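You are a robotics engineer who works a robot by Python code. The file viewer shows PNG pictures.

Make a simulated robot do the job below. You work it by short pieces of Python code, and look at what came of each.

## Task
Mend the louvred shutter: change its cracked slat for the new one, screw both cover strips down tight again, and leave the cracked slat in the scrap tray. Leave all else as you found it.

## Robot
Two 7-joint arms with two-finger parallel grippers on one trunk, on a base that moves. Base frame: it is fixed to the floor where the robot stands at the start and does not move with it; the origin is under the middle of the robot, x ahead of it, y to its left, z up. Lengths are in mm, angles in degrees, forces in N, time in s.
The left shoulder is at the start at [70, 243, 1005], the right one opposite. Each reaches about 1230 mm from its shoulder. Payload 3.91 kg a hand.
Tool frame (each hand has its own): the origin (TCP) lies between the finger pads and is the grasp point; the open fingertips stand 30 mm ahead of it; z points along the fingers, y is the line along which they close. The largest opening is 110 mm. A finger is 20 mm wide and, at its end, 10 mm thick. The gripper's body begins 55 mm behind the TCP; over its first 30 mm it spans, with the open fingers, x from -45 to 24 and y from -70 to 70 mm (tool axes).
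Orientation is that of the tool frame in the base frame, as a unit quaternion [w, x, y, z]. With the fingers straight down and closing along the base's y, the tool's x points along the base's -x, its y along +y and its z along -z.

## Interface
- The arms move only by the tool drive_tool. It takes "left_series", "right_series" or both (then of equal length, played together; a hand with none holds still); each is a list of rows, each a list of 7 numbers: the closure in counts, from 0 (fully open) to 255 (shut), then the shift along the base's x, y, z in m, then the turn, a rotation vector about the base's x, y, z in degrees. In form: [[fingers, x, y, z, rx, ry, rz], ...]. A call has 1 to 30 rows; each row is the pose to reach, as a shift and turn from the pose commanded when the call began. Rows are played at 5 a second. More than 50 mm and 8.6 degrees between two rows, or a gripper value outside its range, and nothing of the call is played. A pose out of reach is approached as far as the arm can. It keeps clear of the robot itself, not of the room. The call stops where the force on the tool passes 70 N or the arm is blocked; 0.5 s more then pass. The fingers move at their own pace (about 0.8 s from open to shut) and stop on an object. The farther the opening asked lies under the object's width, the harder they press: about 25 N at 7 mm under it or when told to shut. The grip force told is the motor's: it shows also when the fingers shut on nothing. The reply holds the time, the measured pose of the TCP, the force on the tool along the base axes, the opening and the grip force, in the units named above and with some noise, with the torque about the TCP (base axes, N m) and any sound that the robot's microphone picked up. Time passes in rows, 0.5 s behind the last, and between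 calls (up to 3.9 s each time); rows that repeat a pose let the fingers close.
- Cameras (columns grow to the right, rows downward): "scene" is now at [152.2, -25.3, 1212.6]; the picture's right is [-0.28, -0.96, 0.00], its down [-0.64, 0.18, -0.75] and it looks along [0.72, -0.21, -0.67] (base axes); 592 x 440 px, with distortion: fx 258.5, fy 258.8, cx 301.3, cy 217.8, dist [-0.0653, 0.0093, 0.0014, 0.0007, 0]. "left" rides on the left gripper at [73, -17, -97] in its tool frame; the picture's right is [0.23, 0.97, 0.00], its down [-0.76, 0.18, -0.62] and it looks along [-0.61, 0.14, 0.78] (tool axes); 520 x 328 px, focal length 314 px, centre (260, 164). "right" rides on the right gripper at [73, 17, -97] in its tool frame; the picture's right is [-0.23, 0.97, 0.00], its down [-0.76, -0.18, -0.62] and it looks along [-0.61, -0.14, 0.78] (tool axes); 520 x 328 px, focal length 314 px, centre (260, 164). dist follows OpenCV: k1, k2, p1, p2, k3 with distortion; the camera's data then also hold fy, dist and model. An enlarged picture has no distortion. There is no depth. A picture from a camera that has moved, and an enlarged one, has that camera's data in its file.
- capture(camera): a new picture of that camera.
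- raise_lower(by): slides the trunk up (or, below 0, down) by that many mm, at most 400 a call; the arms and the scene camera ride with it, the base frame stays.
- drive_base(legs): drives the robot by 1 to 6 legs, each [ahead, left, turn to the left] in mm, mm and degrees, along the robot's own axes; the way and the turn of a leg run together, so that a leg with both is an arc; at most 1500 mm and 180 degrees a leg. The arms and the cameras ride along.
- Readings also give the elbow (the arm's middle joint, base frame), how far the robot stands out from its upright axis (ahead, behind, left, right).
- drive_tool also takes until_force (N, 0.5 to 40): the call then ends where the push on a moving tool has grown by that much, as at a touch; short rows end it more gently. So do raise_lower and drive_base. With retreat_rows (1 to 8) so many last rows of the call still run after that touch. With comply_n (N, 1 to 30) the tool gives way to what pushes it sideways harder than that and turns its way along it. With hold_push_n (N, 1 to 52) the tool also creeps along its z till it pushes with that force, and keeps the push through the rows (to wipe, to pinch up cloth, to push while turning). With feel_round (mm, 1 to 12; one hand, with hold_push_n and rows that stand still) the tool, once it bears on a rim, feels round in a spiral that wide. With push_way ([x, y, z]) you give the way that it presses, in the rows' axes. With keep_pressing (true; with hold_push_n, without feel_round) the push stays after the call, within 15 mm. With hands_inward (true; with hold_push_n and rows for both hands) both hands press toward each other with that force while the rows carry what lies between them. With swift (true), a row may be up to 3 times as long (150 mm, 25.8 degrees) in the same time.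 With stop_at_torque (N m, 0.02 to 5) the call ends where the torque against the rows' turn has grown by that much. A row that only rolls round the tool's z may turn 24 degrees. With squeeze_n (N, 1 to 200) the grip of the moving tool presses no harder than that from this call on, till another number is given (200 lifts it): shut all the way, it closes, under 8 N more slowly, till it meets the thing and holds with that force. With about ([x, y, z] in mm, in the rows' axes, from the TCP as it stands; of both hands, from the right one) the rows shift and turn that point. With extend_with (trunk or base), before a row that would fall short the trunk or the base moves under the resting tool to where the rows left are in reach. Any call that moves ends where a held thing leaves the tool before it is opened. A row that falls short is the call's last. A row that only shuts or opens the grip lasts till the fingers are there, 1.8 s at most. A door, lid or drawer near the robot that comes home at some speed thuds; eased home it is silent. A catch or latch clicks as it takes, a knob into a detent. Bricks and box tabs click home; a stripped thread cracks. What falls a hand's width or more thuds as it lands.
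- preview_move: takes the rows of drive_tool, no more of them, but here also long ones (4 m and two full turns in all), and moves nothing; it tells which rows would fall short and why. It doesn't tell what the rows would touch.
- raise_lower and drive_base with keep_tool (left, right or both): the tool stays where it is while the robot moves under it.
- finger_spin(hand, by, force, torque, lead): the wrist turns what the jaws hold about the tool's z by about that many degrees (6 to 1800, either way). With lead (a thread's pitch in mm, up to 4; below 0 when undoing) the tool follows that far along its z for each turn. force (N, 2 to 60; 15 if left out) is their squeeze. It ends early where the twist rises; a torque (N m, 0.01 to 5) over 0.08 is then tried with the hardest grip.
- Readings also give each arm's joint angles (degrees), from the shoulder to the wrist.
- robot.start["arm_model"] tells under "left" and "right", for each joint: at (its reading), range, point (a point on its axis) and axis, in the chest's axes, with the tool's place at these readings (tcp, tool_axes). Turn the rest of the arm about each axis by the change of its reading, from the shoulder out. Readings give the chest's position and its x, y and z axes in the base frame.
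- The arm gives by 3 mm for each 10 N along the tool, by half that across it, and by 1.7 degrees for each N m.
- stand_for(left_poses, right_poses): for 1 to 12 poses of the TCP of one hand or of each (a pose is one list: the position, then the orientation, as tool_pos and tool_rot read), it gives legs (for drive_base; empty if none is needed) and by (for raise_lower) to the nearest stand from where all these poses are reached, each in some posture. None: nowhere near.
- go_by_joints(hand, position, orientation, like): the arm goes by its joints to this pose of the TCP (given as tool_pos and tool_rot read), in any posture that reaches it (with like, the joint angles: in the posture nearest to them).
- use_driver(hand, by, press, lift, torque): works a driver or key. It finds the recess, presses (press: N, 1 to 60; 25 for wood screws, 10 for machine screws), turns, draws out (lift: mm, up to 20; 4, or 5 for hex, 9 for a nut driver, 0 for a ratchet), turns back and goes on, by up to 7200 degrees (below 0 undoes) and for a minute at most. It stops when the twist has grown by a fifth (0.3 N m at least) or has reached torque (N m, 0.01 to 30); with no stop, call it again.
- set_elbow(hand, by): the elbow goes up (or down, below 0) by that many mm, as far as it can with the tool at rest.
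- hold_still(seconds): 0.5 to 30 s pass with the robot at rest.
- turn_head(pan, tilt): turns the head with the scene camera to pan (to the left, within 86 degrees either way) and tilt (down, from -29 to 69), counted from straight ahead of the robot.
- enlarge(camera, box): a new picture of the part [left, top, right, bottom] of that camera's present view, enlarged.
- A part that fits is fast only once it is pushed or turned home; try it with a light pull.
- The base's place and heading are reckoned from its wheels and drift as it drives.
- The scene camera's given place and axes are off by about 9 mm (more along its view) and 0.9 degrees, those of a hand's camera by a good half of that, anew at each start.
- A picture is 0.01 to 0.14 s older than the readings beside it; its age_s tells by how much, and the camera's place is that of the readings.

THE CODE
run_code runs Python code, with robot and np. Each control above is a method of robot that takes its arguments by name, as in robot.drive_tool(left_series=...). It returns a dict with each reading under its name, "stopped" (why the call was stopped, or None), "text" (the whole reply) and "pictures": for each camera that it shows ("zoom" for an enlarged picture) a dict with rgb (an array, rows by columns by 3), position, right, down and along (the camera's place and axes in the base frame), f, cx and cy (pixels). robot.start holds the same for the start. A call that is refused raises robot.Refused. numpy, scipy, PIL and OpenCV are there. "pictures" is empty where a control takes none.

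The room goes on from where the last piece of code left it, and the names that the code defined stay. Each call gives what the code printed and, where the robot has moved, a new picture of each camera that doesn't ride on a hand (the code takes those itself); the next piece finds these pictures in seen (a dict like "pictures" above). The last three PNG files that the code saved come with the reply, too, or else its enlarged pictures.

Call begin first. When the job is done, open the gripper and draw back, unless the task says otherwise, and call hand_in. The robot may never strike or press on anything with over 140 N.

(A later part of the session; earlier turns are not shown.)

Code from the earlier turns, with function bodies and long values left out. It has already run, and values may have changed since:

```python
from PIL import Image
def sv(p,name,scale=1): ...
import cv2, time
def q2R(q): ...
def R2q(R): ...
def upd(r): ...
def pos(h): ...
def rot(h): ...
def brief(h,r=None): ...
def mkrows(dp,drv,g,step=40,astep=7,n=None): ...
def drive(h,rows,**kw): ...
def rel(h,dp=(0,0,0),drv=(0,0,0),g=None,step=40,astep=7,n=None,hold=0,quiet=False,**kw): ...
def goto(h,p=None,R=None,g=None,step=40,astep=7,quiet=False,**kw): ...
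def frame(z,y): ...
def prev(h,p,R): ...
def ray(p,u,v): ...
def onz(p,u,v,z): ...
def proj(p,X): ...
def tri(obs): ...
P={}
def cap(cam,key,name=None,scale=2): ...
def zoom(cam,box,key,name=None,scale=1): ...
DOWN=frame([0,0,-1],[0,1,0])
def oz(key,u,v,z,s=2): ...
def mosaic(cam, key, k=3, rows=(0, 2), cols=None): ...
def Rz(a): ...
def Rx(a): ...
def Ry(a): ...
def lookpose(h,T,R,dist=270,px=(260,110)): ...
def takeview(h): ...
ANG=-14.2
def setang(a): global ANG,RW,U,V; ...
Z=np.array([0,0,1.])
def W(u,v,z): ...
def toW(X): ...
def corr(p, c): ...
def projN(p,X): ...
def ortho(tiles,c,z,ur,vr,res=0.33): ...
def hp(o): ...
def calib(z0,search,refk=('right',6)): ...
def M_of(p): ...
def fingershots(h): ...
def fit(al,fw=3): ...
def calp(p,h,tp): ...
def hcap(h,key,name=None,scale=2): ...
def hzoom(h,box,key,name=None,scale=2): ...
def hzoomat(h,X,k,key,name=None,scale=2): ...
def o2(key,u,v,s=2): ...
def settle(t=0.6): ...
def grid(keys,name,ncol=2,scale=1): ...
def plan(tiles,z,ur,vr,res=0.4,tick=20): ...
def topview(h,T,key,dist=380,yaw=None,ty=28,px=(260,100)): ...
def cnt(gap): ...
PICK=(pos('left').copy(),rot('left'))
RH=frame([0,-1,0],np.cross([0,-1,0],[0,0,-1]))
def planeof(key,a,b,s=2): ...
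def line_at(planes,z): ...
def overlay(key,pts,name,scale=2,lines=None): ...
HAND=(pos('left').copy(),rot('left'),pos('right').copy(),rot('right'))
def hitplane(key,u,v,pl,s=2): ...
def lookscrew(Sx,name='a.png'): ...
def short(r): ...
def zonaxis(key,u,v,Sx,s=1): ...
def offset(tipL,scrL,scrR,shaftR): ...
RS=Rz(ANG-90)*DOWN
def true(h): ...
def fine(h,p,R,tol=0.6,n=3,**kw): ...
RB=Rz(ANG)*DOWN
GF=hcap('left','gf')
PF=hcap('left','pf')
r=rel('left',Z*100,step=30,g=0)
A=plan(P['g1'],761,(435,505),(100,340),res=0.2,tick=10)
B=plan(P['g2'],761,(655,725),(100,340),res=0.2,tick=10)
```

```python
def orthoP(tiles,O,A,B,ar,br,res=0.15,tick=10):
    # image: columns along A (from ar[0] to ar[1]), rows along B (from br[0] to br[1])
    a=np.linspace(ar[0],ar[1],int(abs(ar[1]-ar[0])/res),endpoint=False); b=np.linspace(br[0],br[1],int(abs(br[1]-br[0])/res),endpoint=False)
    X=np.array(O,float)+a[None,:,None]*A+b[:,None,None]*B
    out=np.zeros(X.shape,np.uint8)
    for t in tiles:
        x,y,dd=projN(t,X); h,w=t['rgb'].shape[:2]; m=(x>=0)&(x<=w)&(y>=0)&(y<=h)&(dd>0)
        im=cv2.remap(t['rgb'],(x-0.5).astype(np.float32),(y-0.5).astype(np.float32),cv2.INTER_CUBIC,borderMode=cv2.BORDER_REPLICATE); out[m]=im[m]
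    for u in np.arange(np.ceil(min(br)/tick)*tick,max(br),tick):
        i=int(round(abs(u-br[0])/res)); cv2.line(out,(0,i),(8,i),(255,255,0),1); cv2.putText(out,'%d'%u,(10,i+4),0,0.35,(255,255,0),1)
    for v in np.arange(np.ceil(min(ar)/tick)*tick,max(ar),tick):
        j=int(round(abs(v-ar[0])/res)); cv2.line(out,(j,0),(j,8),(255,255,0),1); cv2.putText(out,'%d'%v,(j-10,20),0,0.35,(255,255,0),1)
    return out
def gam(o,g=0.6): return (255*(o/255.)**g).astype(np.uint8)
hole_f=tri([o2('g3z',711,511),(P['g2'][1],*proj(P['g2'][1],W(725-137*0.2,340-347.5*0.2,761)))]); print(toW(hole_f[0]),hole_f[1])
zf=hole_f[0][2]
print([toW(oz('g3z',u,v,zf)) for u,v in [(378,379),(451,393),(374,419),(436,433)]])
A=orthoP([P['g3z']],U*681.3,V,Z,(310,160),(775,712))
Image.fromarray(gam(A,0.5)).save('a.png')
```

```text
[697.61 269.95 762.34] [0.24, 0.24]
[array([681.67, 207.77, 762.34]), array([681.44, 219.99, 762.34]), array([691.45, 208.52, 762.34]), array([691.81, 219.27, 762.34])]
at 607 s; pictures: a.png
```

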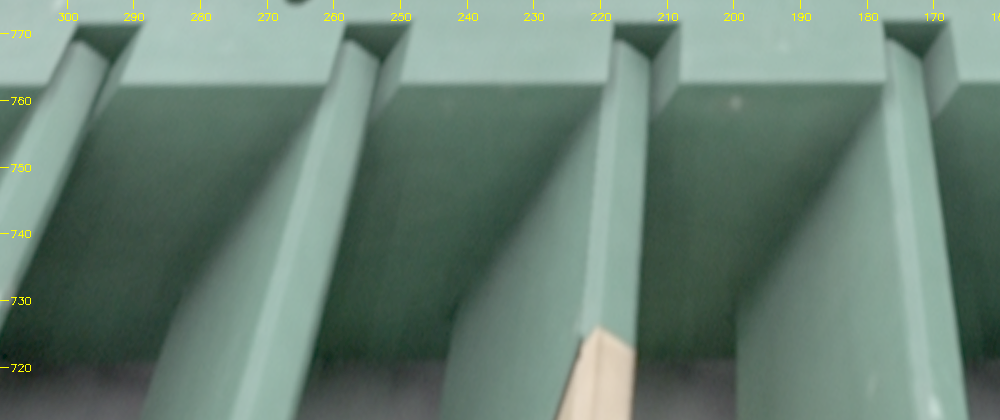

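```python
r=goto('left',[560,250,1000],DOWN,g=cnt(56))
r=goto('left',HAND[0]+[0,110,0],HAND[1]); print(r['left_joint angles'])
r=goto('right',[600,-150,1060],DOWN)
r=goto('right',HAND[2],HAND[3],step=25)
fine('right',HAND[2],HAND[3],tol=1)
r=goto('left',HAND[0]+[0,50,0],HAND[1],step=15,until_force=5)
settle()
hcap('left','hl','a.png'); hcap('right','hr','b.png'); print(P['hl']['toolp'],P['hr']['toolp'])
zoom('scene',[190,120,320,240],'t3','c.png',1.5)
```

```text
left t 608.8 pos [560.3, 251.6, 1000.0] z [0.006, 0.0, -1.0] y [0.0, 1.0, 0.0] F [0.2, 0.7, 0.2] T [0.01, 0.0, 0.0] gap 55.8 gf 0.1 stop None
left t 612.8 pos [620.2, 151.5, 959.1] z [0.009, -1.0, -0.011] y [1.0, 0.009, -0.005] F [-0.7, -0.1, -0.4] T [0.01, 0.0, 0.01] gap 55.8 gf 0.0 stop None
[39.4, 61.5, -51.6, 120.4, 151.6, -39.5, -83.4]
right t 616.2 pos [601.2, -149.1, 1060.6] z [-0.002, 0.0, -1.0] y [0.002, 1.0, -0.0] F [-0.9, -0.1, -0.3] T [0.02, 0.0, 0.02] gap 28.8 gf 25.3 stop None
right t 618.3 pos [619.4, 22.2, 1004.5] z [-0.004, 0.038, -0.999] y [-0.004, 0.999, 0.038] F [-0.5, 0.5, -1.5] T [0.01, 0.01, -0.02] gap 28.8 gf 24.6 stop None
fine err [ 0.73 -0.81 -0.62] [ 0.22 -0.02 -0.19] F [0.2, 0.6, -0.6]
left t 625.9 pos [619.7, 91.7, 957.8] z [0.007, -1.0, -0.005] y [1.0, 0.007, -0.003] F [-0.2, -0.3, 1.2] T [0.03, 0.03, -0.03] gap 55.8 gf 0.2 stop None
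[619.89  91.13 958.81] [ 619.24   22.37 1005.63]
at 627 s; pictures: scene, a.png, b.png, c.png
```

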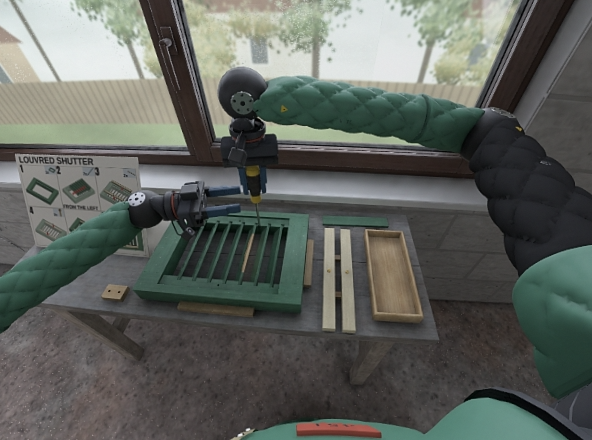

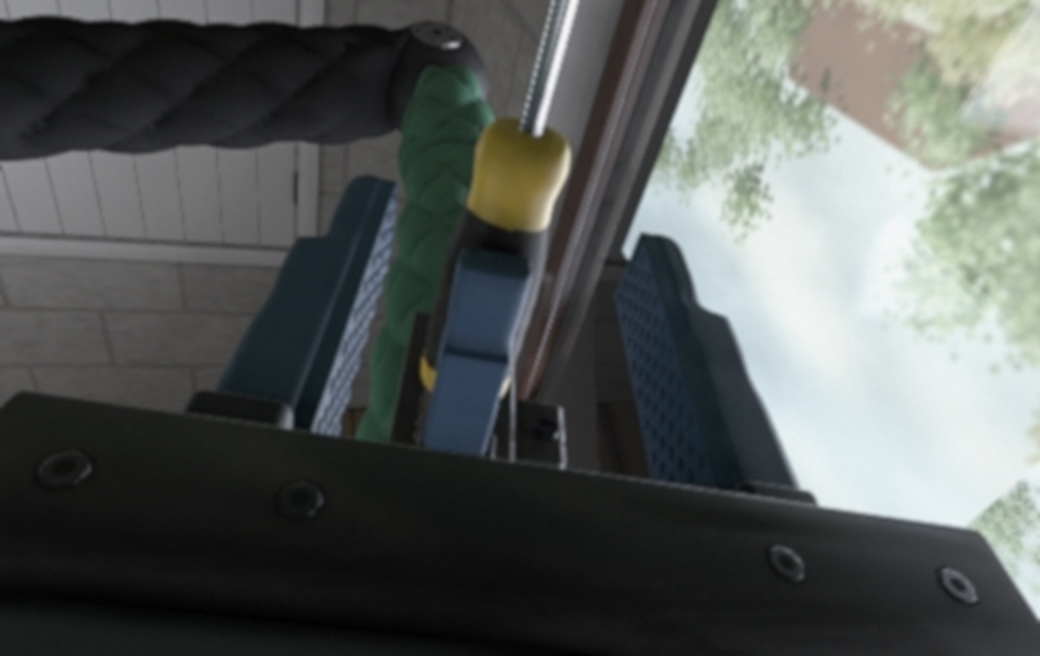

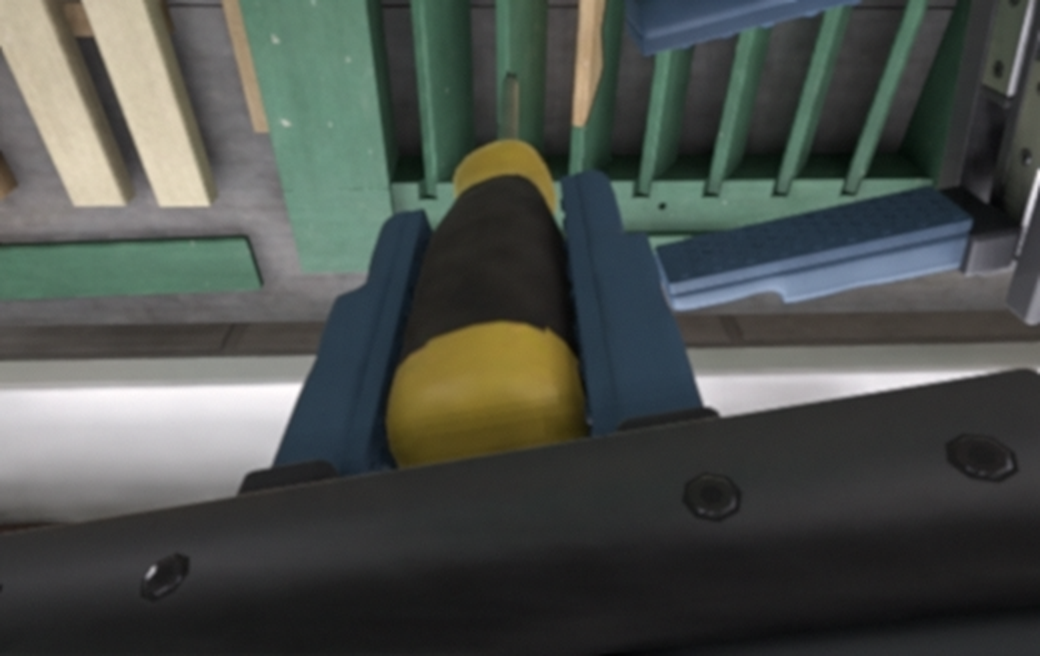

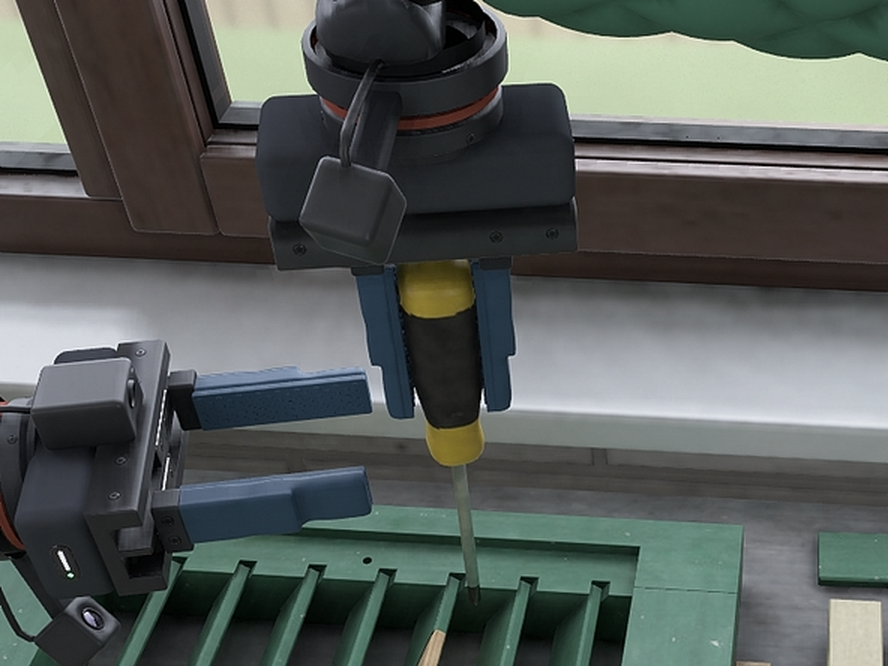

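```python
r=rel('left',[2.3,-49,0.5],step=10,until_force=5)
r=rel('left',g=cnt(36),n=1,hold=2); hcap('left','t0')
r=rel('left',g=255,n=1,hold=4); brief('right'); hcap('left','t1')
assert 24<r['left_finger_gap']<31
r=rel('right',g=cnt(56),n=1,hold=3); brief('left'); hcap('left','t2')
r=rel('right',-rot('right').apply([0,0,1])*105,step=15)
hcap('left','t3'); grid(['t0','t1','t3','pick1'],'a.png')
```

```text
left t 628.9 pos [623.2, 40.8, 958.3] z [0.01, -1.0, -0.004] y [1.0, 0.01, -0.002] F [-0.6, 0.3, -0.4] T [-0.01, 0.01, 0.0] gap 55.8 gf 0.0 stop None
left t 629.9 pos [622.4, 41.8, 960.2] z [0.008, -1.0, -0.004] y [1.0, 0.008, -0.004] F [0.4, -0.1, 0.7] T [0.03, 0.01, -0.01] gap 36.0 gf 0.1 stop None
left t 631.3 pos [622.0, 42.0, 959.7] z [0.005, -1.0, -0.003] y [1.0, 0.005, -0.003] F [-1.9, 1.0, -0.4] T [-0.07, -0.05, -0.03] gap 26.5 gf 24.7 stop None
right t 631.3 pos [619.4, 22.8, 1005.5] z [-0.006, 0.036, -0.999] y [-0.004, 0.999, 0.036] F [1.8, -0.4, -0.2] T [0.02, -0.08, 0.05] gap 28.8 gf 24.8 stop None
right t 632.7 pos [619.4, 23.0, 1005.1] z [-0.006, 0.036, -0.999] y [-0.004, 0.999, 0.036] F [0.1, 0.0, -0.3] T [-0.01, 0.01, 0.03] gap 55.6 gf 0.0 stop None
left t 632.7 pos [621.4, 42.8, 958.1] z [0.006, -1.0, -0.004] y [1.0, 0.006, -0.006] F [-0.8, 0.2, 0.9] T [-0.02, -0.01, 0.0] gap 26.5 gf 25.3 stop None
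right t 634.8 pos [620.1, 20.2, 1109.2] z [-0.006, 0.036, -0.999] y [-0.004, 0.999, 0.036] F [0.5, 0.6, 0.0] T [-0.02, 0.02, -0.01] gap 55.6 gf 0.1 stop None
at 635 s; pictures: scene, a.png
```

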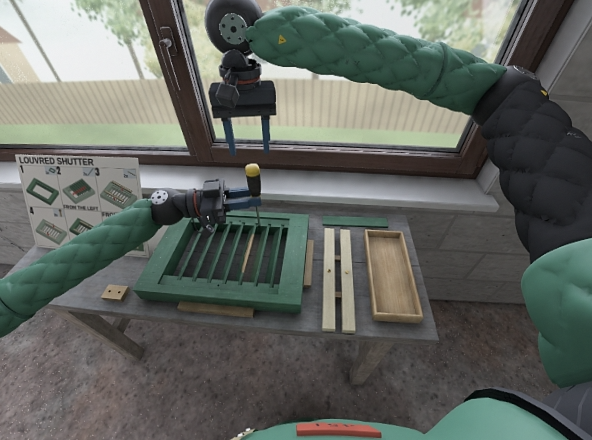

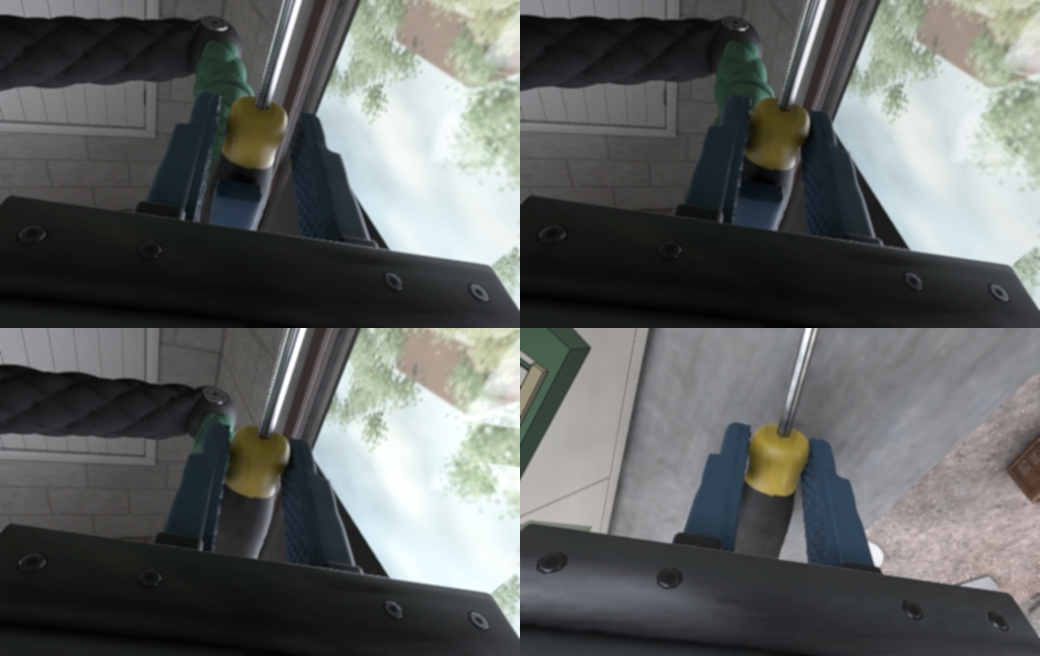

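```python
def laydriver():
    goto('right',[540,-250,1100],DOWN,quiet=True)
    r=goto('left',[560,200,980],RH,step=25,quiet=True)
    r=goto('left',[540,400,980],DOWN,step=25,astep=6,quiet=True)
    r=goto('left',[600,540,900],PICK[1],step=25,astep=6,quiet=True)
    r=goto('left',PICK[0]+[0,0,50],PICK[1],step=20,quiet=True)
    r=goto('left',PICK[0]+[0,0,12],PICK[1],step=10,until_force=4)
    hcap('left','t0')
    r=rel('left',-Z*16,n=14,until_force=3); hcap('left','t1')
    return r
r=laydriver()
grid(['t0','t1','pick0'],'a.png'); zoom('scene',[20,220,150,320],'t3','b.png',1.5)
```

```text
left t 651.5 pos [645.2, 585.3, 765.6] z [-0.008, 0.082, -0.997] y [-1.0, 0.001, 0.009] F [0.0, 0.4, -0.9] T [-0.01, 0.02, 0.01] gap 26.5 gf 25.4 stop None
left t 654.5 pos [646.1, 585.1, 751.5] z [-0.008, 0.082, -0.997] y [-1.0, 0.001, 0.009] F [-0.2, -0.3, -1.1] T [0.01, 0.01, -0.01] gap 26.5 gf 25.0 stop None
at 655 s; pictures: scene, a.png, b.png
```

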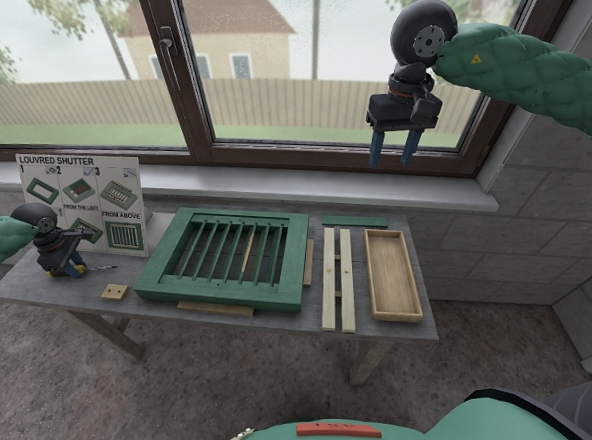

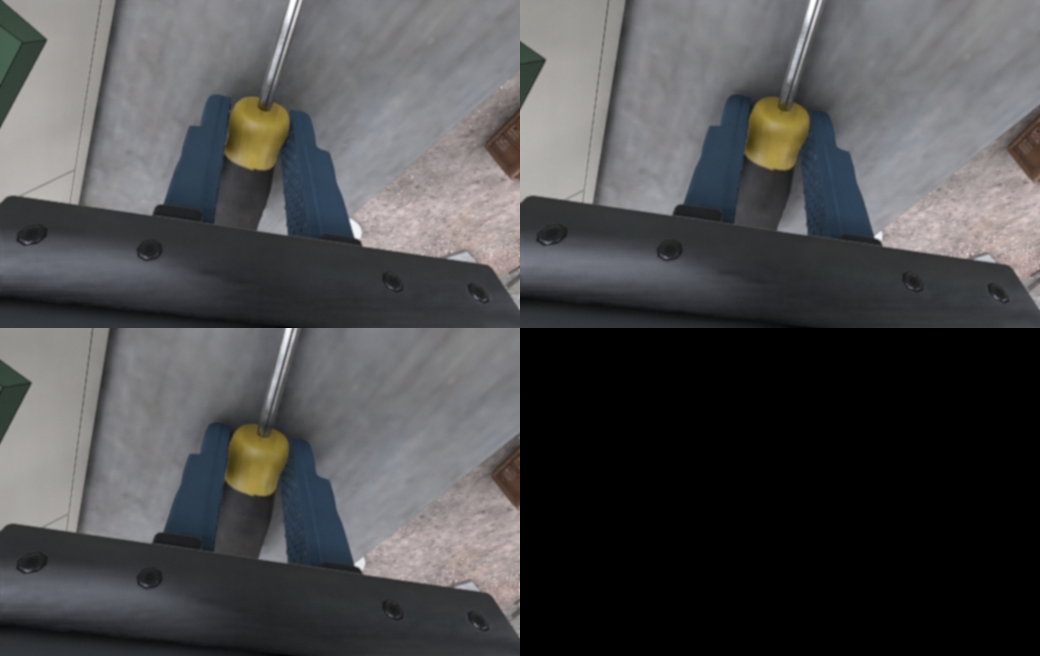

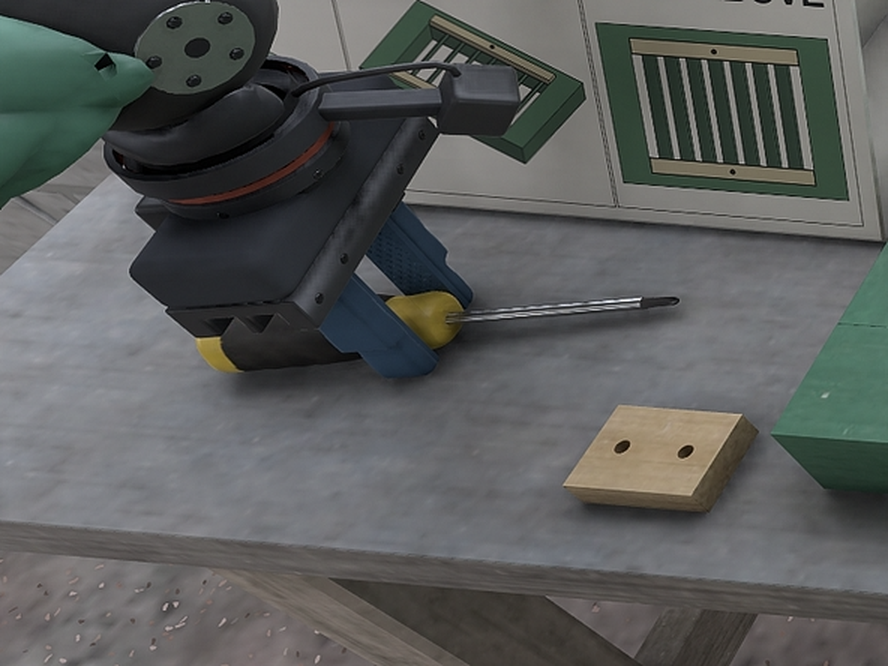

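```python
r=rel('left',-Z*4,n=5,until_force=3)
r=rel('left',g=cnt(56),n=1,hold=4); hcap('left','t0')
r=rel('left',Z*50,step=10); hcap('left','t1')
r=goto('left',[560,500,950],DOWN,g=0)
a=np.radians(35)
DS=V*np.sin(a)-Z*np.cos(a); NS=V*np.cos(a)+Z*np.sin(a)
TOP=W(581.8,215.8,759.4)
RSL=frame(DS,NS); print(RSL.as_matrix())
prev('right',TOP-DS*80,RSL)
r=goto('right',TOP-DS*120,RSL,g=cnt(20)); print(r['right_joint angles'],r['right_elbow'])
r=goto('right',TOP-DS*48,RSL,step=15,until_force=5)
fine('right',TOP-DS*42,RSL)
p=hcap('right','t')
overlay('t',[TOP],'b.png',lines=[(TOP+NS*s*4-U*110,TOP+NS*s*4+U*110) for s in (-1,1)])
grid(['t0','t1'],'a.png'); zoom('scene',[170,170,340,310],'t3','c.png',1.5)
```

```text
left t 655.7 pos [645.7, 584.9, 751.5] z [-0.007, 0.081, -0.997] y [-1.0, 0.001, 0.007] F [-0.8, -0.2, -0.3] T [-0.03, 0.02, 0.02] gap 26.5 gf 25.0 stop stopped in row 3 (left hand): the force on the tool changed by as much as was asked; the commanded pose now lies on the row's line, as far along as the tool got
left t 657.2 pos [645.1, 585.9, 750.2] z [-0.007, 0.081, -0.997] y [-1.0, 0.001, 0.007] F [0.4, 0.7, 0.6] T [0.03, 0.0, -0.01] gap 56.5 gf 0.1 stop None
left t 658.7 pos [645.8, 585.8, 801.2] z [-0.008, 0.079, -0.997] y [-1.0, 0.001, 0.009] F [0.0, 0.9, 1.1] T [0.02, 0.03, -0.02] gap 56.7 gf 0.1 stop None
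left t 661.7 pos [558.9, 500.6, 949.8] z [0.006, -0.006, -1.0] y [0.004, 1.0, -0.006] F [0.1, 0.1, -0.6] T [0.0, -0.02, 0.01] gap 109.8 gf 0.0 stop None
[[-0.97  0.19  0.14]
 [ 0.24  0.8   0.56]
 [-0.    0.57 -0.82]]
every row is in reach
right t 664.9 pos [600.2, 3.8, 857.7] z [0.136, 0.556, -0.82] y [0.194, 0.796, 0.573] F [-0.4, -0.1, -0.5] T [0.01, 0.01, 0.01] gap 19.9 gf 0.0 stop None
[63.3, 43.5, -77.6, 126.6, -112.0, 60.9, -85.9] [443.6, -588.5, 977.2]
right t 668.2 pos [610.1, 44.7, 797.7] z [0.136, 0.556, -0.82] y [0.194, 0.796, 0.573] F [-0.2, 0.1, 0.1] T [0.01, -0.01, -0.05] gap 19.9 gf 0.0 stop None
fine err [ 0.18  0.42 -0.21] [ 0.07 -0.09 -0.13] F [-0.4, -0.6, 0.2]
at 671 s; pictures: scene, b.png, a.png, c.png
```

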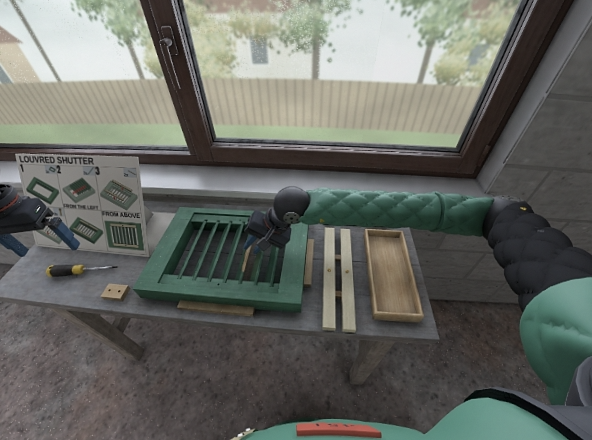

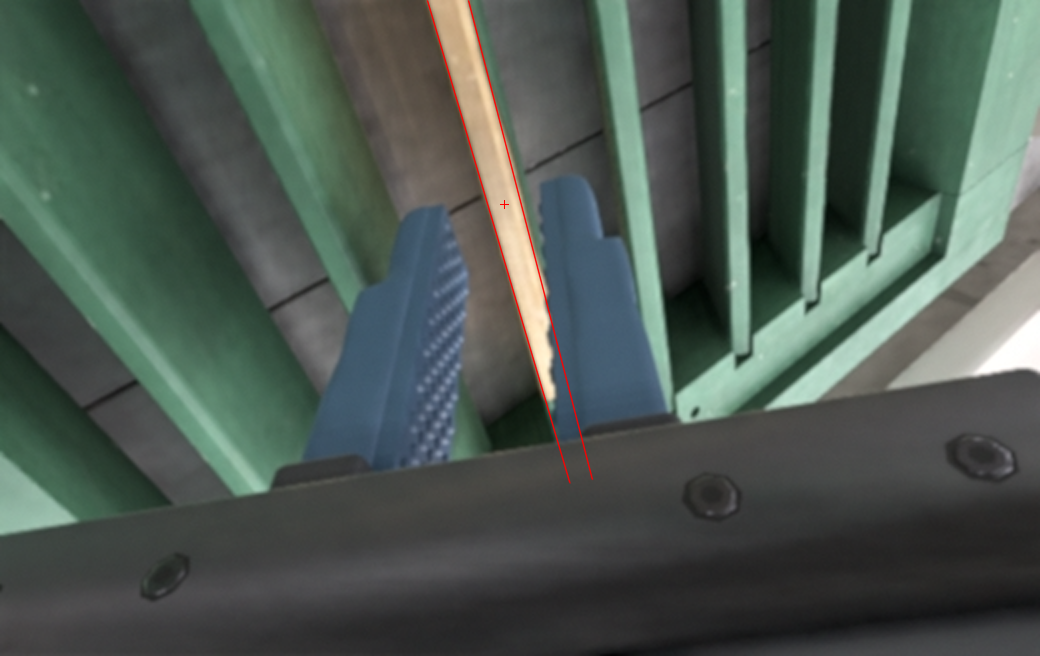

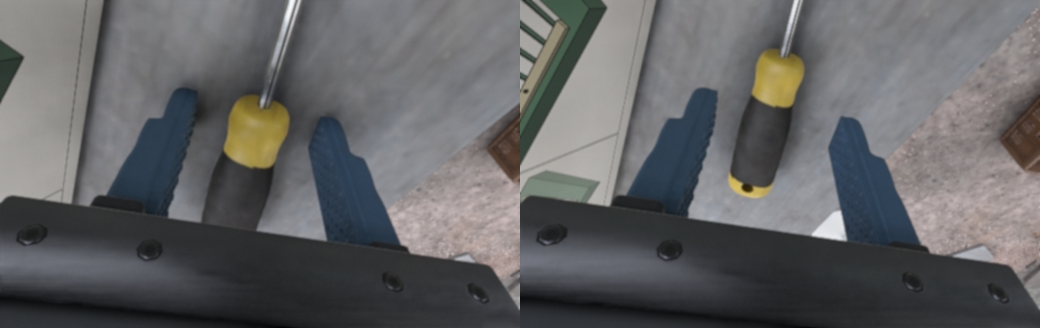

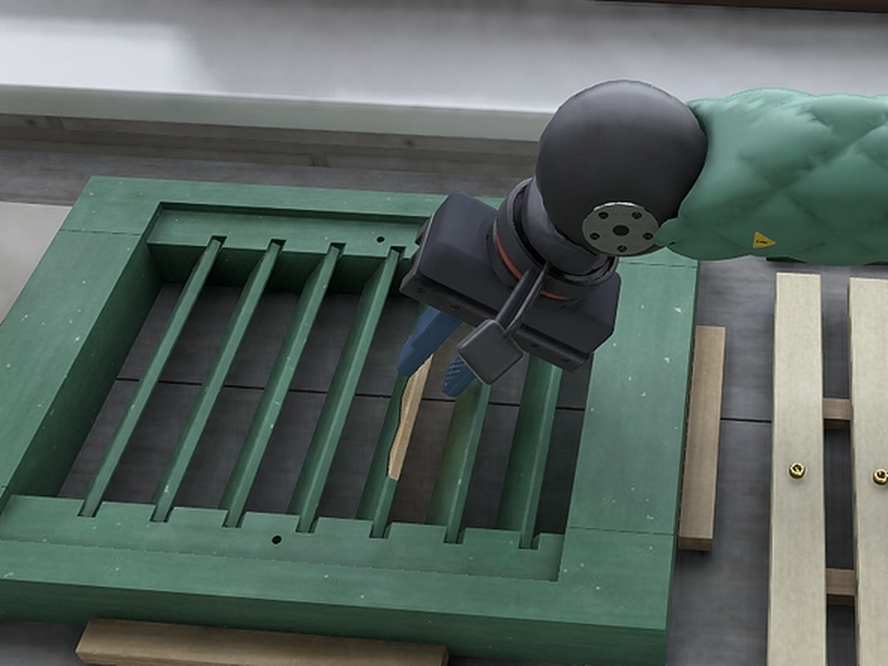

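```python
r=rel('right',DS*27,n=9,until_force=4)
assert not r['stopped']
fine('right',TOP-DS*15,RSL,n=1)
r=rel('right',g=255,n=1,hold=4)
settle(); GS=hcap('right','gs'); print(toW(GS['toolp']),toW(TOP-DS*15),(GS['toolR']*RSL.inv()).as_rotvec(degrees=True)); brief('right')
zoom('scene',[170,170,340,310],'t3','b.png',1.5)
r=rel('right',-DS*20,n=10,until_force=10); hcap('right','t1')
if not r['stopped']:
    r=rel('right',-DS*35,n=12,until_force=10); hcap('right','t2')
grid(['gs','t1','t2'],'a.png'); zoom('scene',[170,170,340,310],'t3','c.png',1.5)
```

```text
right t 673.5 pos [614.1, 63.3, 770.6] z [0.137, 0.556, -0.82] y [0.192, 0.797, 0.573] F [-0.8, 0.1, -0.6] T [0.01, 0.02, 0.01] gap 19.9 gf 0.0 stop None
fine err [-0.05 -0.47  0.17] [ 0.07 -0.03 -0.05] F [0.5, -0.2, -0.5]
right t 676.5 pos [614.1, 63.5, 771.8] z [0.136, 0.556, -0.82] y [0.194, 0.796, 0.573] F [0.6, -0.2, -0.4] T [0.01, 0.01, -0.03] gap 7.2 gf 25.1 stop None
[581.4  207.19 771.76] [581.8  207.2  771.69] [-0.16  0.08  0.07]
right t 677.1 pos [614.1, 63.5, 771.8] z [0.136, 0.556, -0.82] y [0.194, 0.796, 0.573] F [-1.3, -0.2, -0.1] T [-0.04, -0.01, -0.01] gap 7.2 gf 24.3 stop None
right t 679.6 pos [611.6, 53.3, 788.2] z [0.133, 0.555, -0.821] y [0.193, 0.798, 0.571] F [-0.8, -0.8, -0.6] T [-0.04, 0.02, -0.03] gap 7.1 gf 25.5 stop None
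right t 682.4 pos [605.8, 32.6, 817.3] z [0.134, 0.557, -0.82] y [0.195, 0.796, 0.572] F [0.5, -0.8, -1.1] T [0.02, -0.01, -0.02] gap 7.1 gf 25.3 stop None
at 682 s; pictures: scene, b.png, a.png, c.png
```

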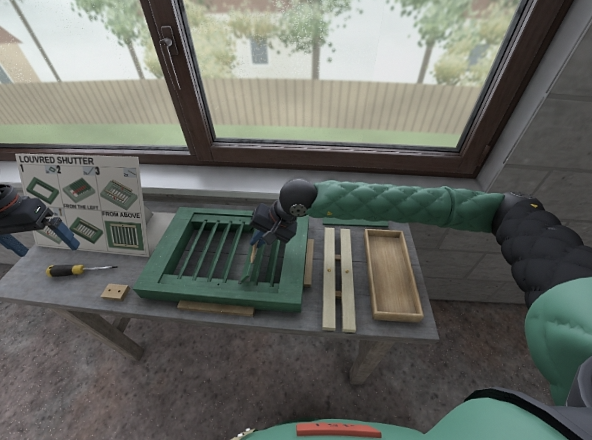

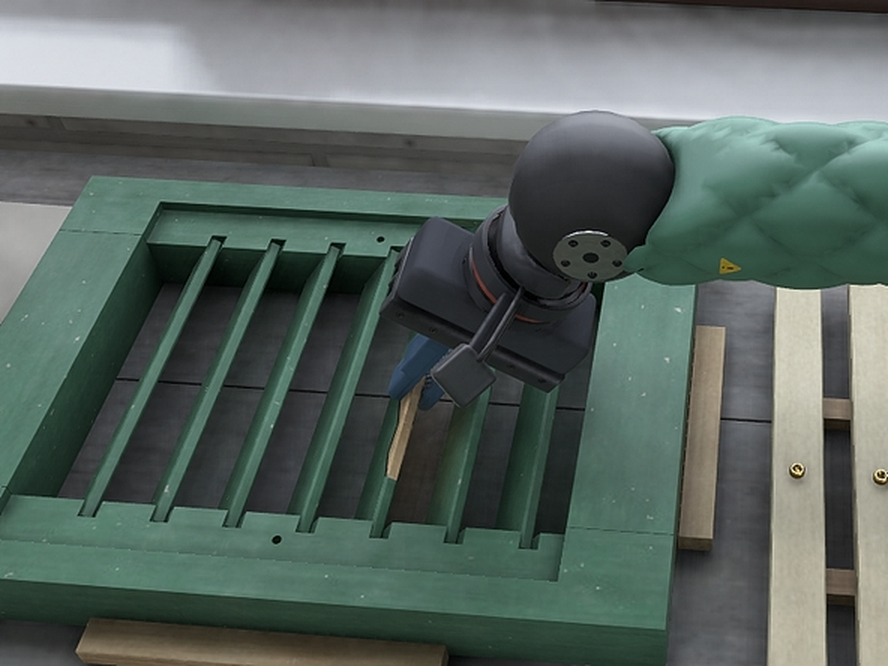

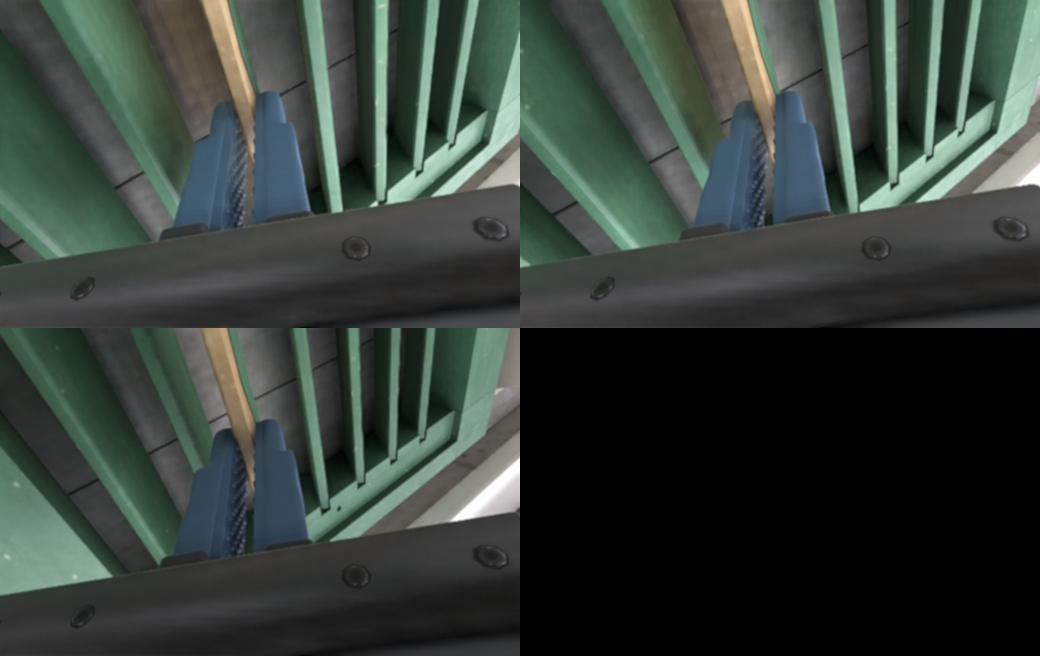

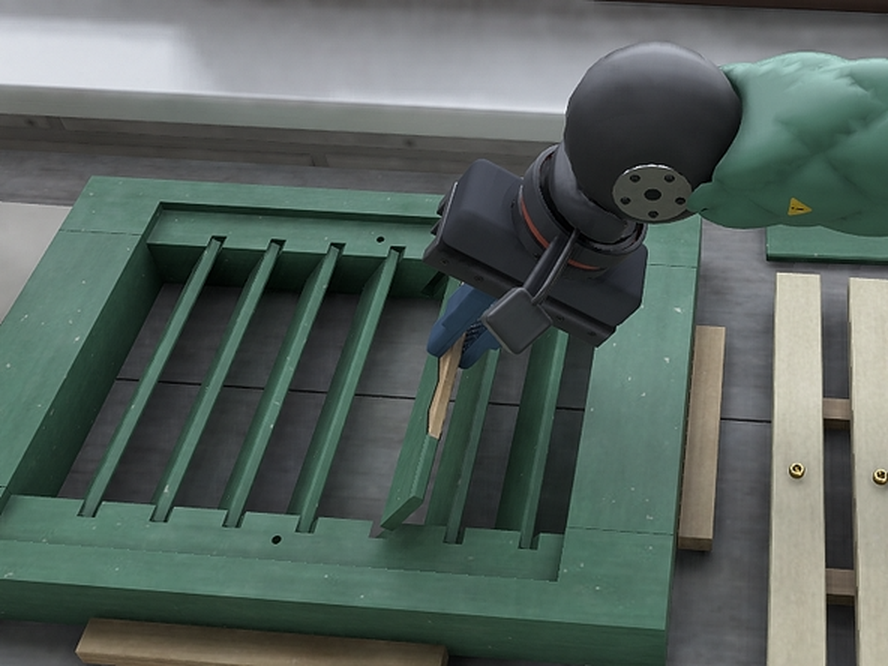

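```python
r=rel('right',-DS*15+Z*50,step=15)
a=np.radians(45); DT=V*np.sin(a)-Z*np.cos(a); RT=frame(DT,V*np.cos(a)+Z*np.sin(a))
pT=W(560,-170,729)-DT*55
prev('right',pT,RT)
r=goto('right',pT+Z*100,RT,step=25); print(r['right_joint angles'],r['right_elbow'])
r=goto('right',pT+Z*25,RT,step=12,until_force=4)
zoom('scene',[320,190,470,340],'t3','b.png',1.5); hcap('right','t','a.png')
```

```text
right t 683.8 pos [606.5, 24.2, 879.1] z [0.132, 0.557, -0.82] y [0.196, 0.796, 0.572] F [-0.2, 0.0, -0.5] T [-0.01, -0.03, 0.01] gap 7.1 gf 25.1 stop None
every row is in reach
right t 688.0 pos [491.2, -338.3, 868.4] z [0.176, 0.685, -0.707] y [0.172, 0.685, 0.708] F [-0.6, -0.3, -0.8] T [0.0, 0.01, 0.0] gap 7.1 gf 25.0 stop None
[52.2, 91.5, -73.4, 134.9, -70.3, 38.7, -140.7] [95.0, -784.0, 1144.6]
right t 691.4 pos [495.9, -334.0, 792.7] z [0.167, 0.689, -0.705] y [0.165, 0.686, 0.709] F [0.5, 0.2, -0.6] T [-0.03, 0.0, 0.03] gap 7.1 gf 25.7 stop None
at 691 s; pictures: scene, b.png, a.png
```

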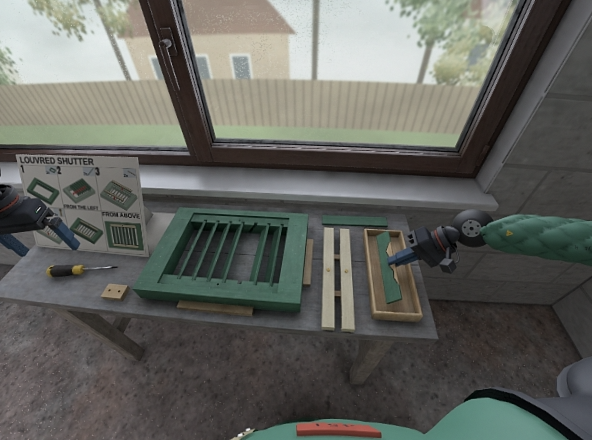

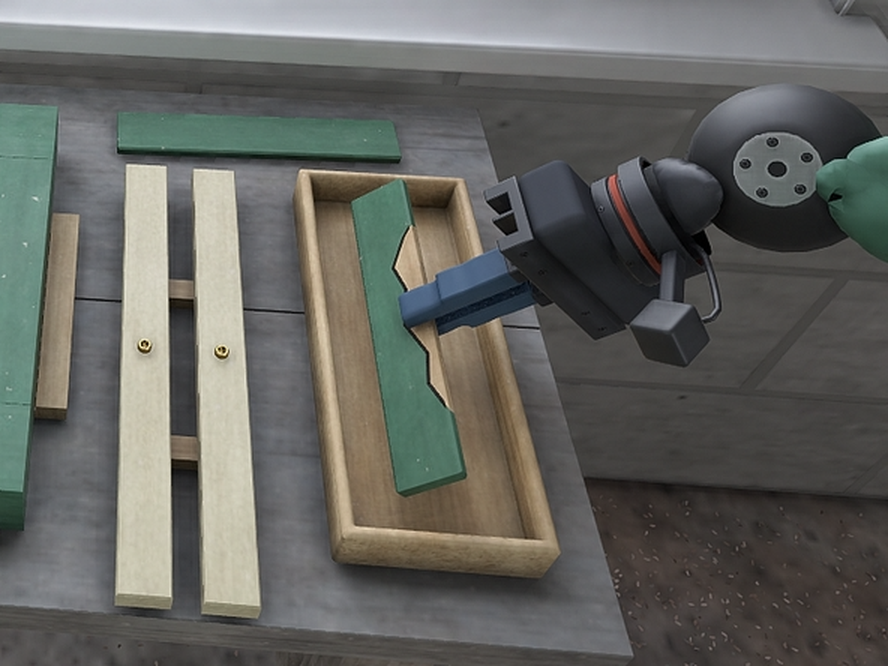

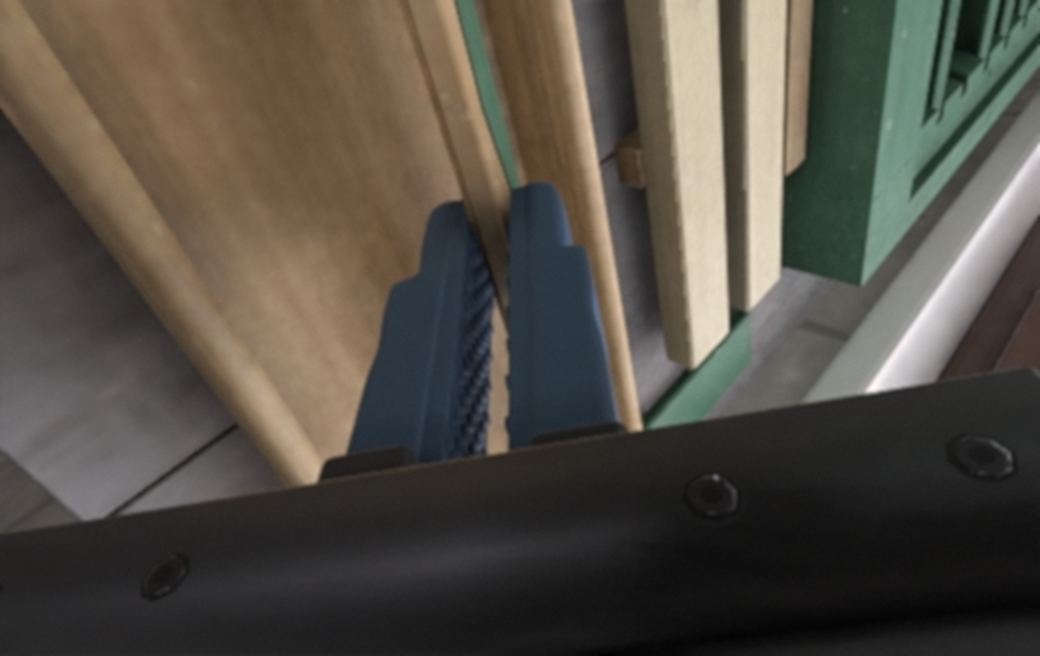

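```python
r=rel('right',-Z*32,n=18,until_force=3); print(toW(true('right')))
assert r['stopped']
r=rel('right',g=cnt(22),n=1,hold=3); zoom('scene',[320,190,470,340],'t1')
r=rel('right',-V*10,n=5,until_force=4); print(r['text'][-200:]); zoom('scene',[320,190,470,340],'t2')
r=rel('right',-DT*30,n=10,until_force=4); print(r['text'][-200:])
r=rel('right',Z*70,step=20)
zoom('scene',[320,190,470,340],'t3'); grid(['t1','t2','t3'],'a.png')
```

```text
right t 694.9 pos [494.8, -331.7, 771.1] z [0.167, 0.689, -0.705] y [0.165, 0.686, 0.709] F [0.6, 0.4, 0.4] T [0.04, 0.02, 0.01] gap 7.1 gf 25.0 stop stopped in row 15 (right hand): the force on the tool changed by as much as was asked; the commanded pose now lies on the row's line, as far along as the tool got
[ 560.3 -205.8  771.5]
right t 696.2 pos [495.4, -333.1, 770.3] z [0.166, 0.686, -0.709] y [0.168, 0.689, 0.705] F [0.2, 0.0, -0.1] T [0.03, 0.0, -0.01] gap 21.9 gf 0.0 stop None
right t 697.5 pos [493.7, -342.9, 770.3] z [0.168, 0.688, -0.706] y [0.167, 0.686, 0.709] F [-0.3, 0.3, -0.8] T [0.01, 0.0, -0.01] gap 21.9 gf 0.2 stop None
-2.5, -1.3, -0.1]
stands out: [615.0, 270.0, 866.0, 865.0]
chest position: [5.9, -0.1, 1153.3]
chest axes: [[1.0, 0.0, -0.005], [0.0, 1.0, -0.0001], [0.005, 0.0001, 1.0]]
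head pan, tilt: [-10.0, 44.9]
right t 699.9 pos [488.4, -363.9, 793.4] z [0.168, 0.687, -0.707] y [0.167, 0.687, 0.707] F [0.1, 0.3, 0.2] T [0.01, 0.03, 0.0] gap 21.6 gf 0.1 stop None
.5, -1.3, -0.1]
stands out: [615.0, 270.0, 866.0, 867.0]
chest position: [5.8, -0.1, 1153.3]
chest axes: [[1.0, 0.0, -0.0049], [0.0, 1.0, -0.0001], [0.0049, 0.0001, 1.0]]
head pan, tilt: [-10.0, 44.9]
right t 701.1 pos [487.2, -364.3, 861.9] z [0.168, 0.687, -0.707] y [0.167, 0.687, 0.707] F [-0.3, -0.4, 0.5] T [0.02, 0.0, 0.01] gap 21.6 gf 0.0 stop None
at 701 s; pictures: scene, a.png
```

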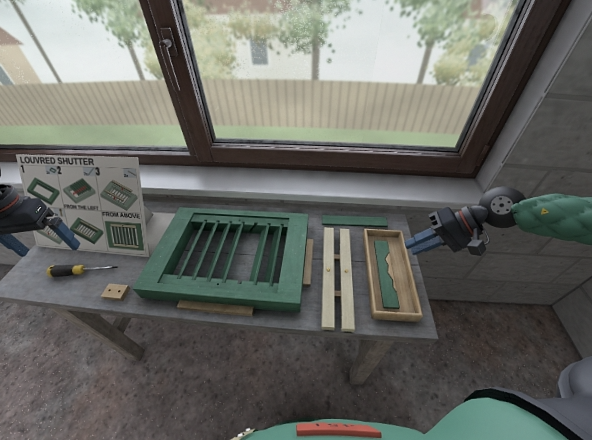

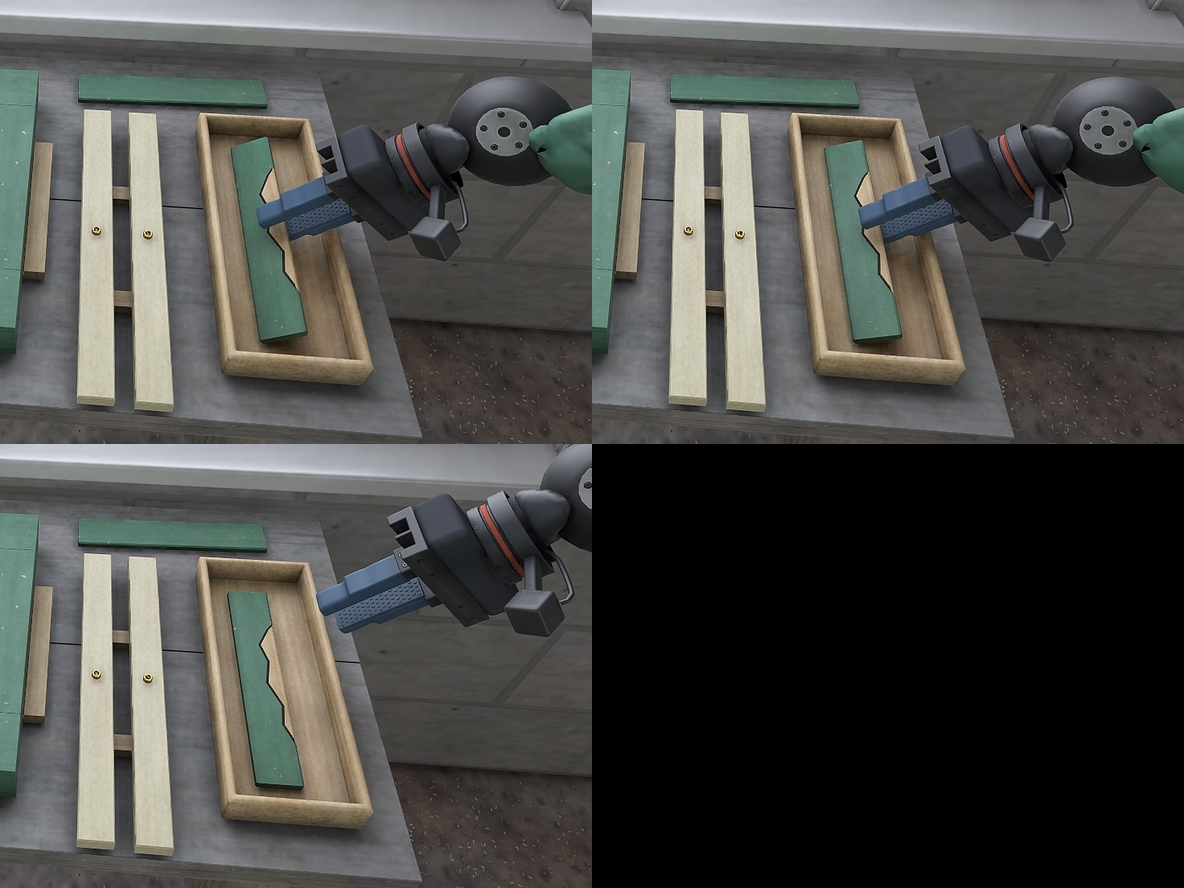

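```python
r=goto('right',[470,-520,1050],DOWN,g=cnt(24))
r=goto('left',[560,100,1000],DOWN)
TS=W(760,-107,728)
topview('left',TS,'ns0',dist=330,ty=22,px=(260,80)); hcap('left','ns0f','a.png')
topview('left',TS,'ns1',dist=330,ty=-15,px=(260,80)); hcap('left','ns1f','b.png')
A=plan(P['ns0'],728.5,(720,800),(-230,20),res=0.22,tick=10); B=plan(P['ns1'],728.5,(720,800),(-230,20),res=0.22,tick=10)
Image.fromarray(np.vstack([A,B])).save('c.png')
```

```text
right t 703.1 pos [472.1, -520.4, 1050.4] z [0.002, 0.0, -1.0] y [0.0, 1.0, 0.0] F [-0.4, -0.8, 0.4] T [0.0, -0.01, -0.01] gap 23.9 gf 0.0 stop None
left t 705.8 pos [561.7, 100.6, 998.4] z [0.002, 0.004, -1.0] y [-0.0, 1.0, 0.004] F [-0.6, -0.5, 0.5] T [0.02, 0.0, 0.02] gap 109.8 gf 0.1 stop None
left t 709.5 pos [731.2, -302.0, 938.8] z [-0.369, 0.086, -0.925] y [0.236, 0.972, -0.004] F [0.8, 0.8, -0.5] T [0.0, 0.01, 0.02] gap 109.8 gf 0.0 stop None
left t 711.8 pos [606.1, -271.4, 912.0] z [0.256, -0.063, -0.965] y [0.236, 0.972, -0.0] F [0.0, 0.1, 0.5] T [0.0, 0.0, 0.01] gap 109.8 gf 0.0 stop None
at 712 s; pictures: scene, a.png, b.png, c.png
```

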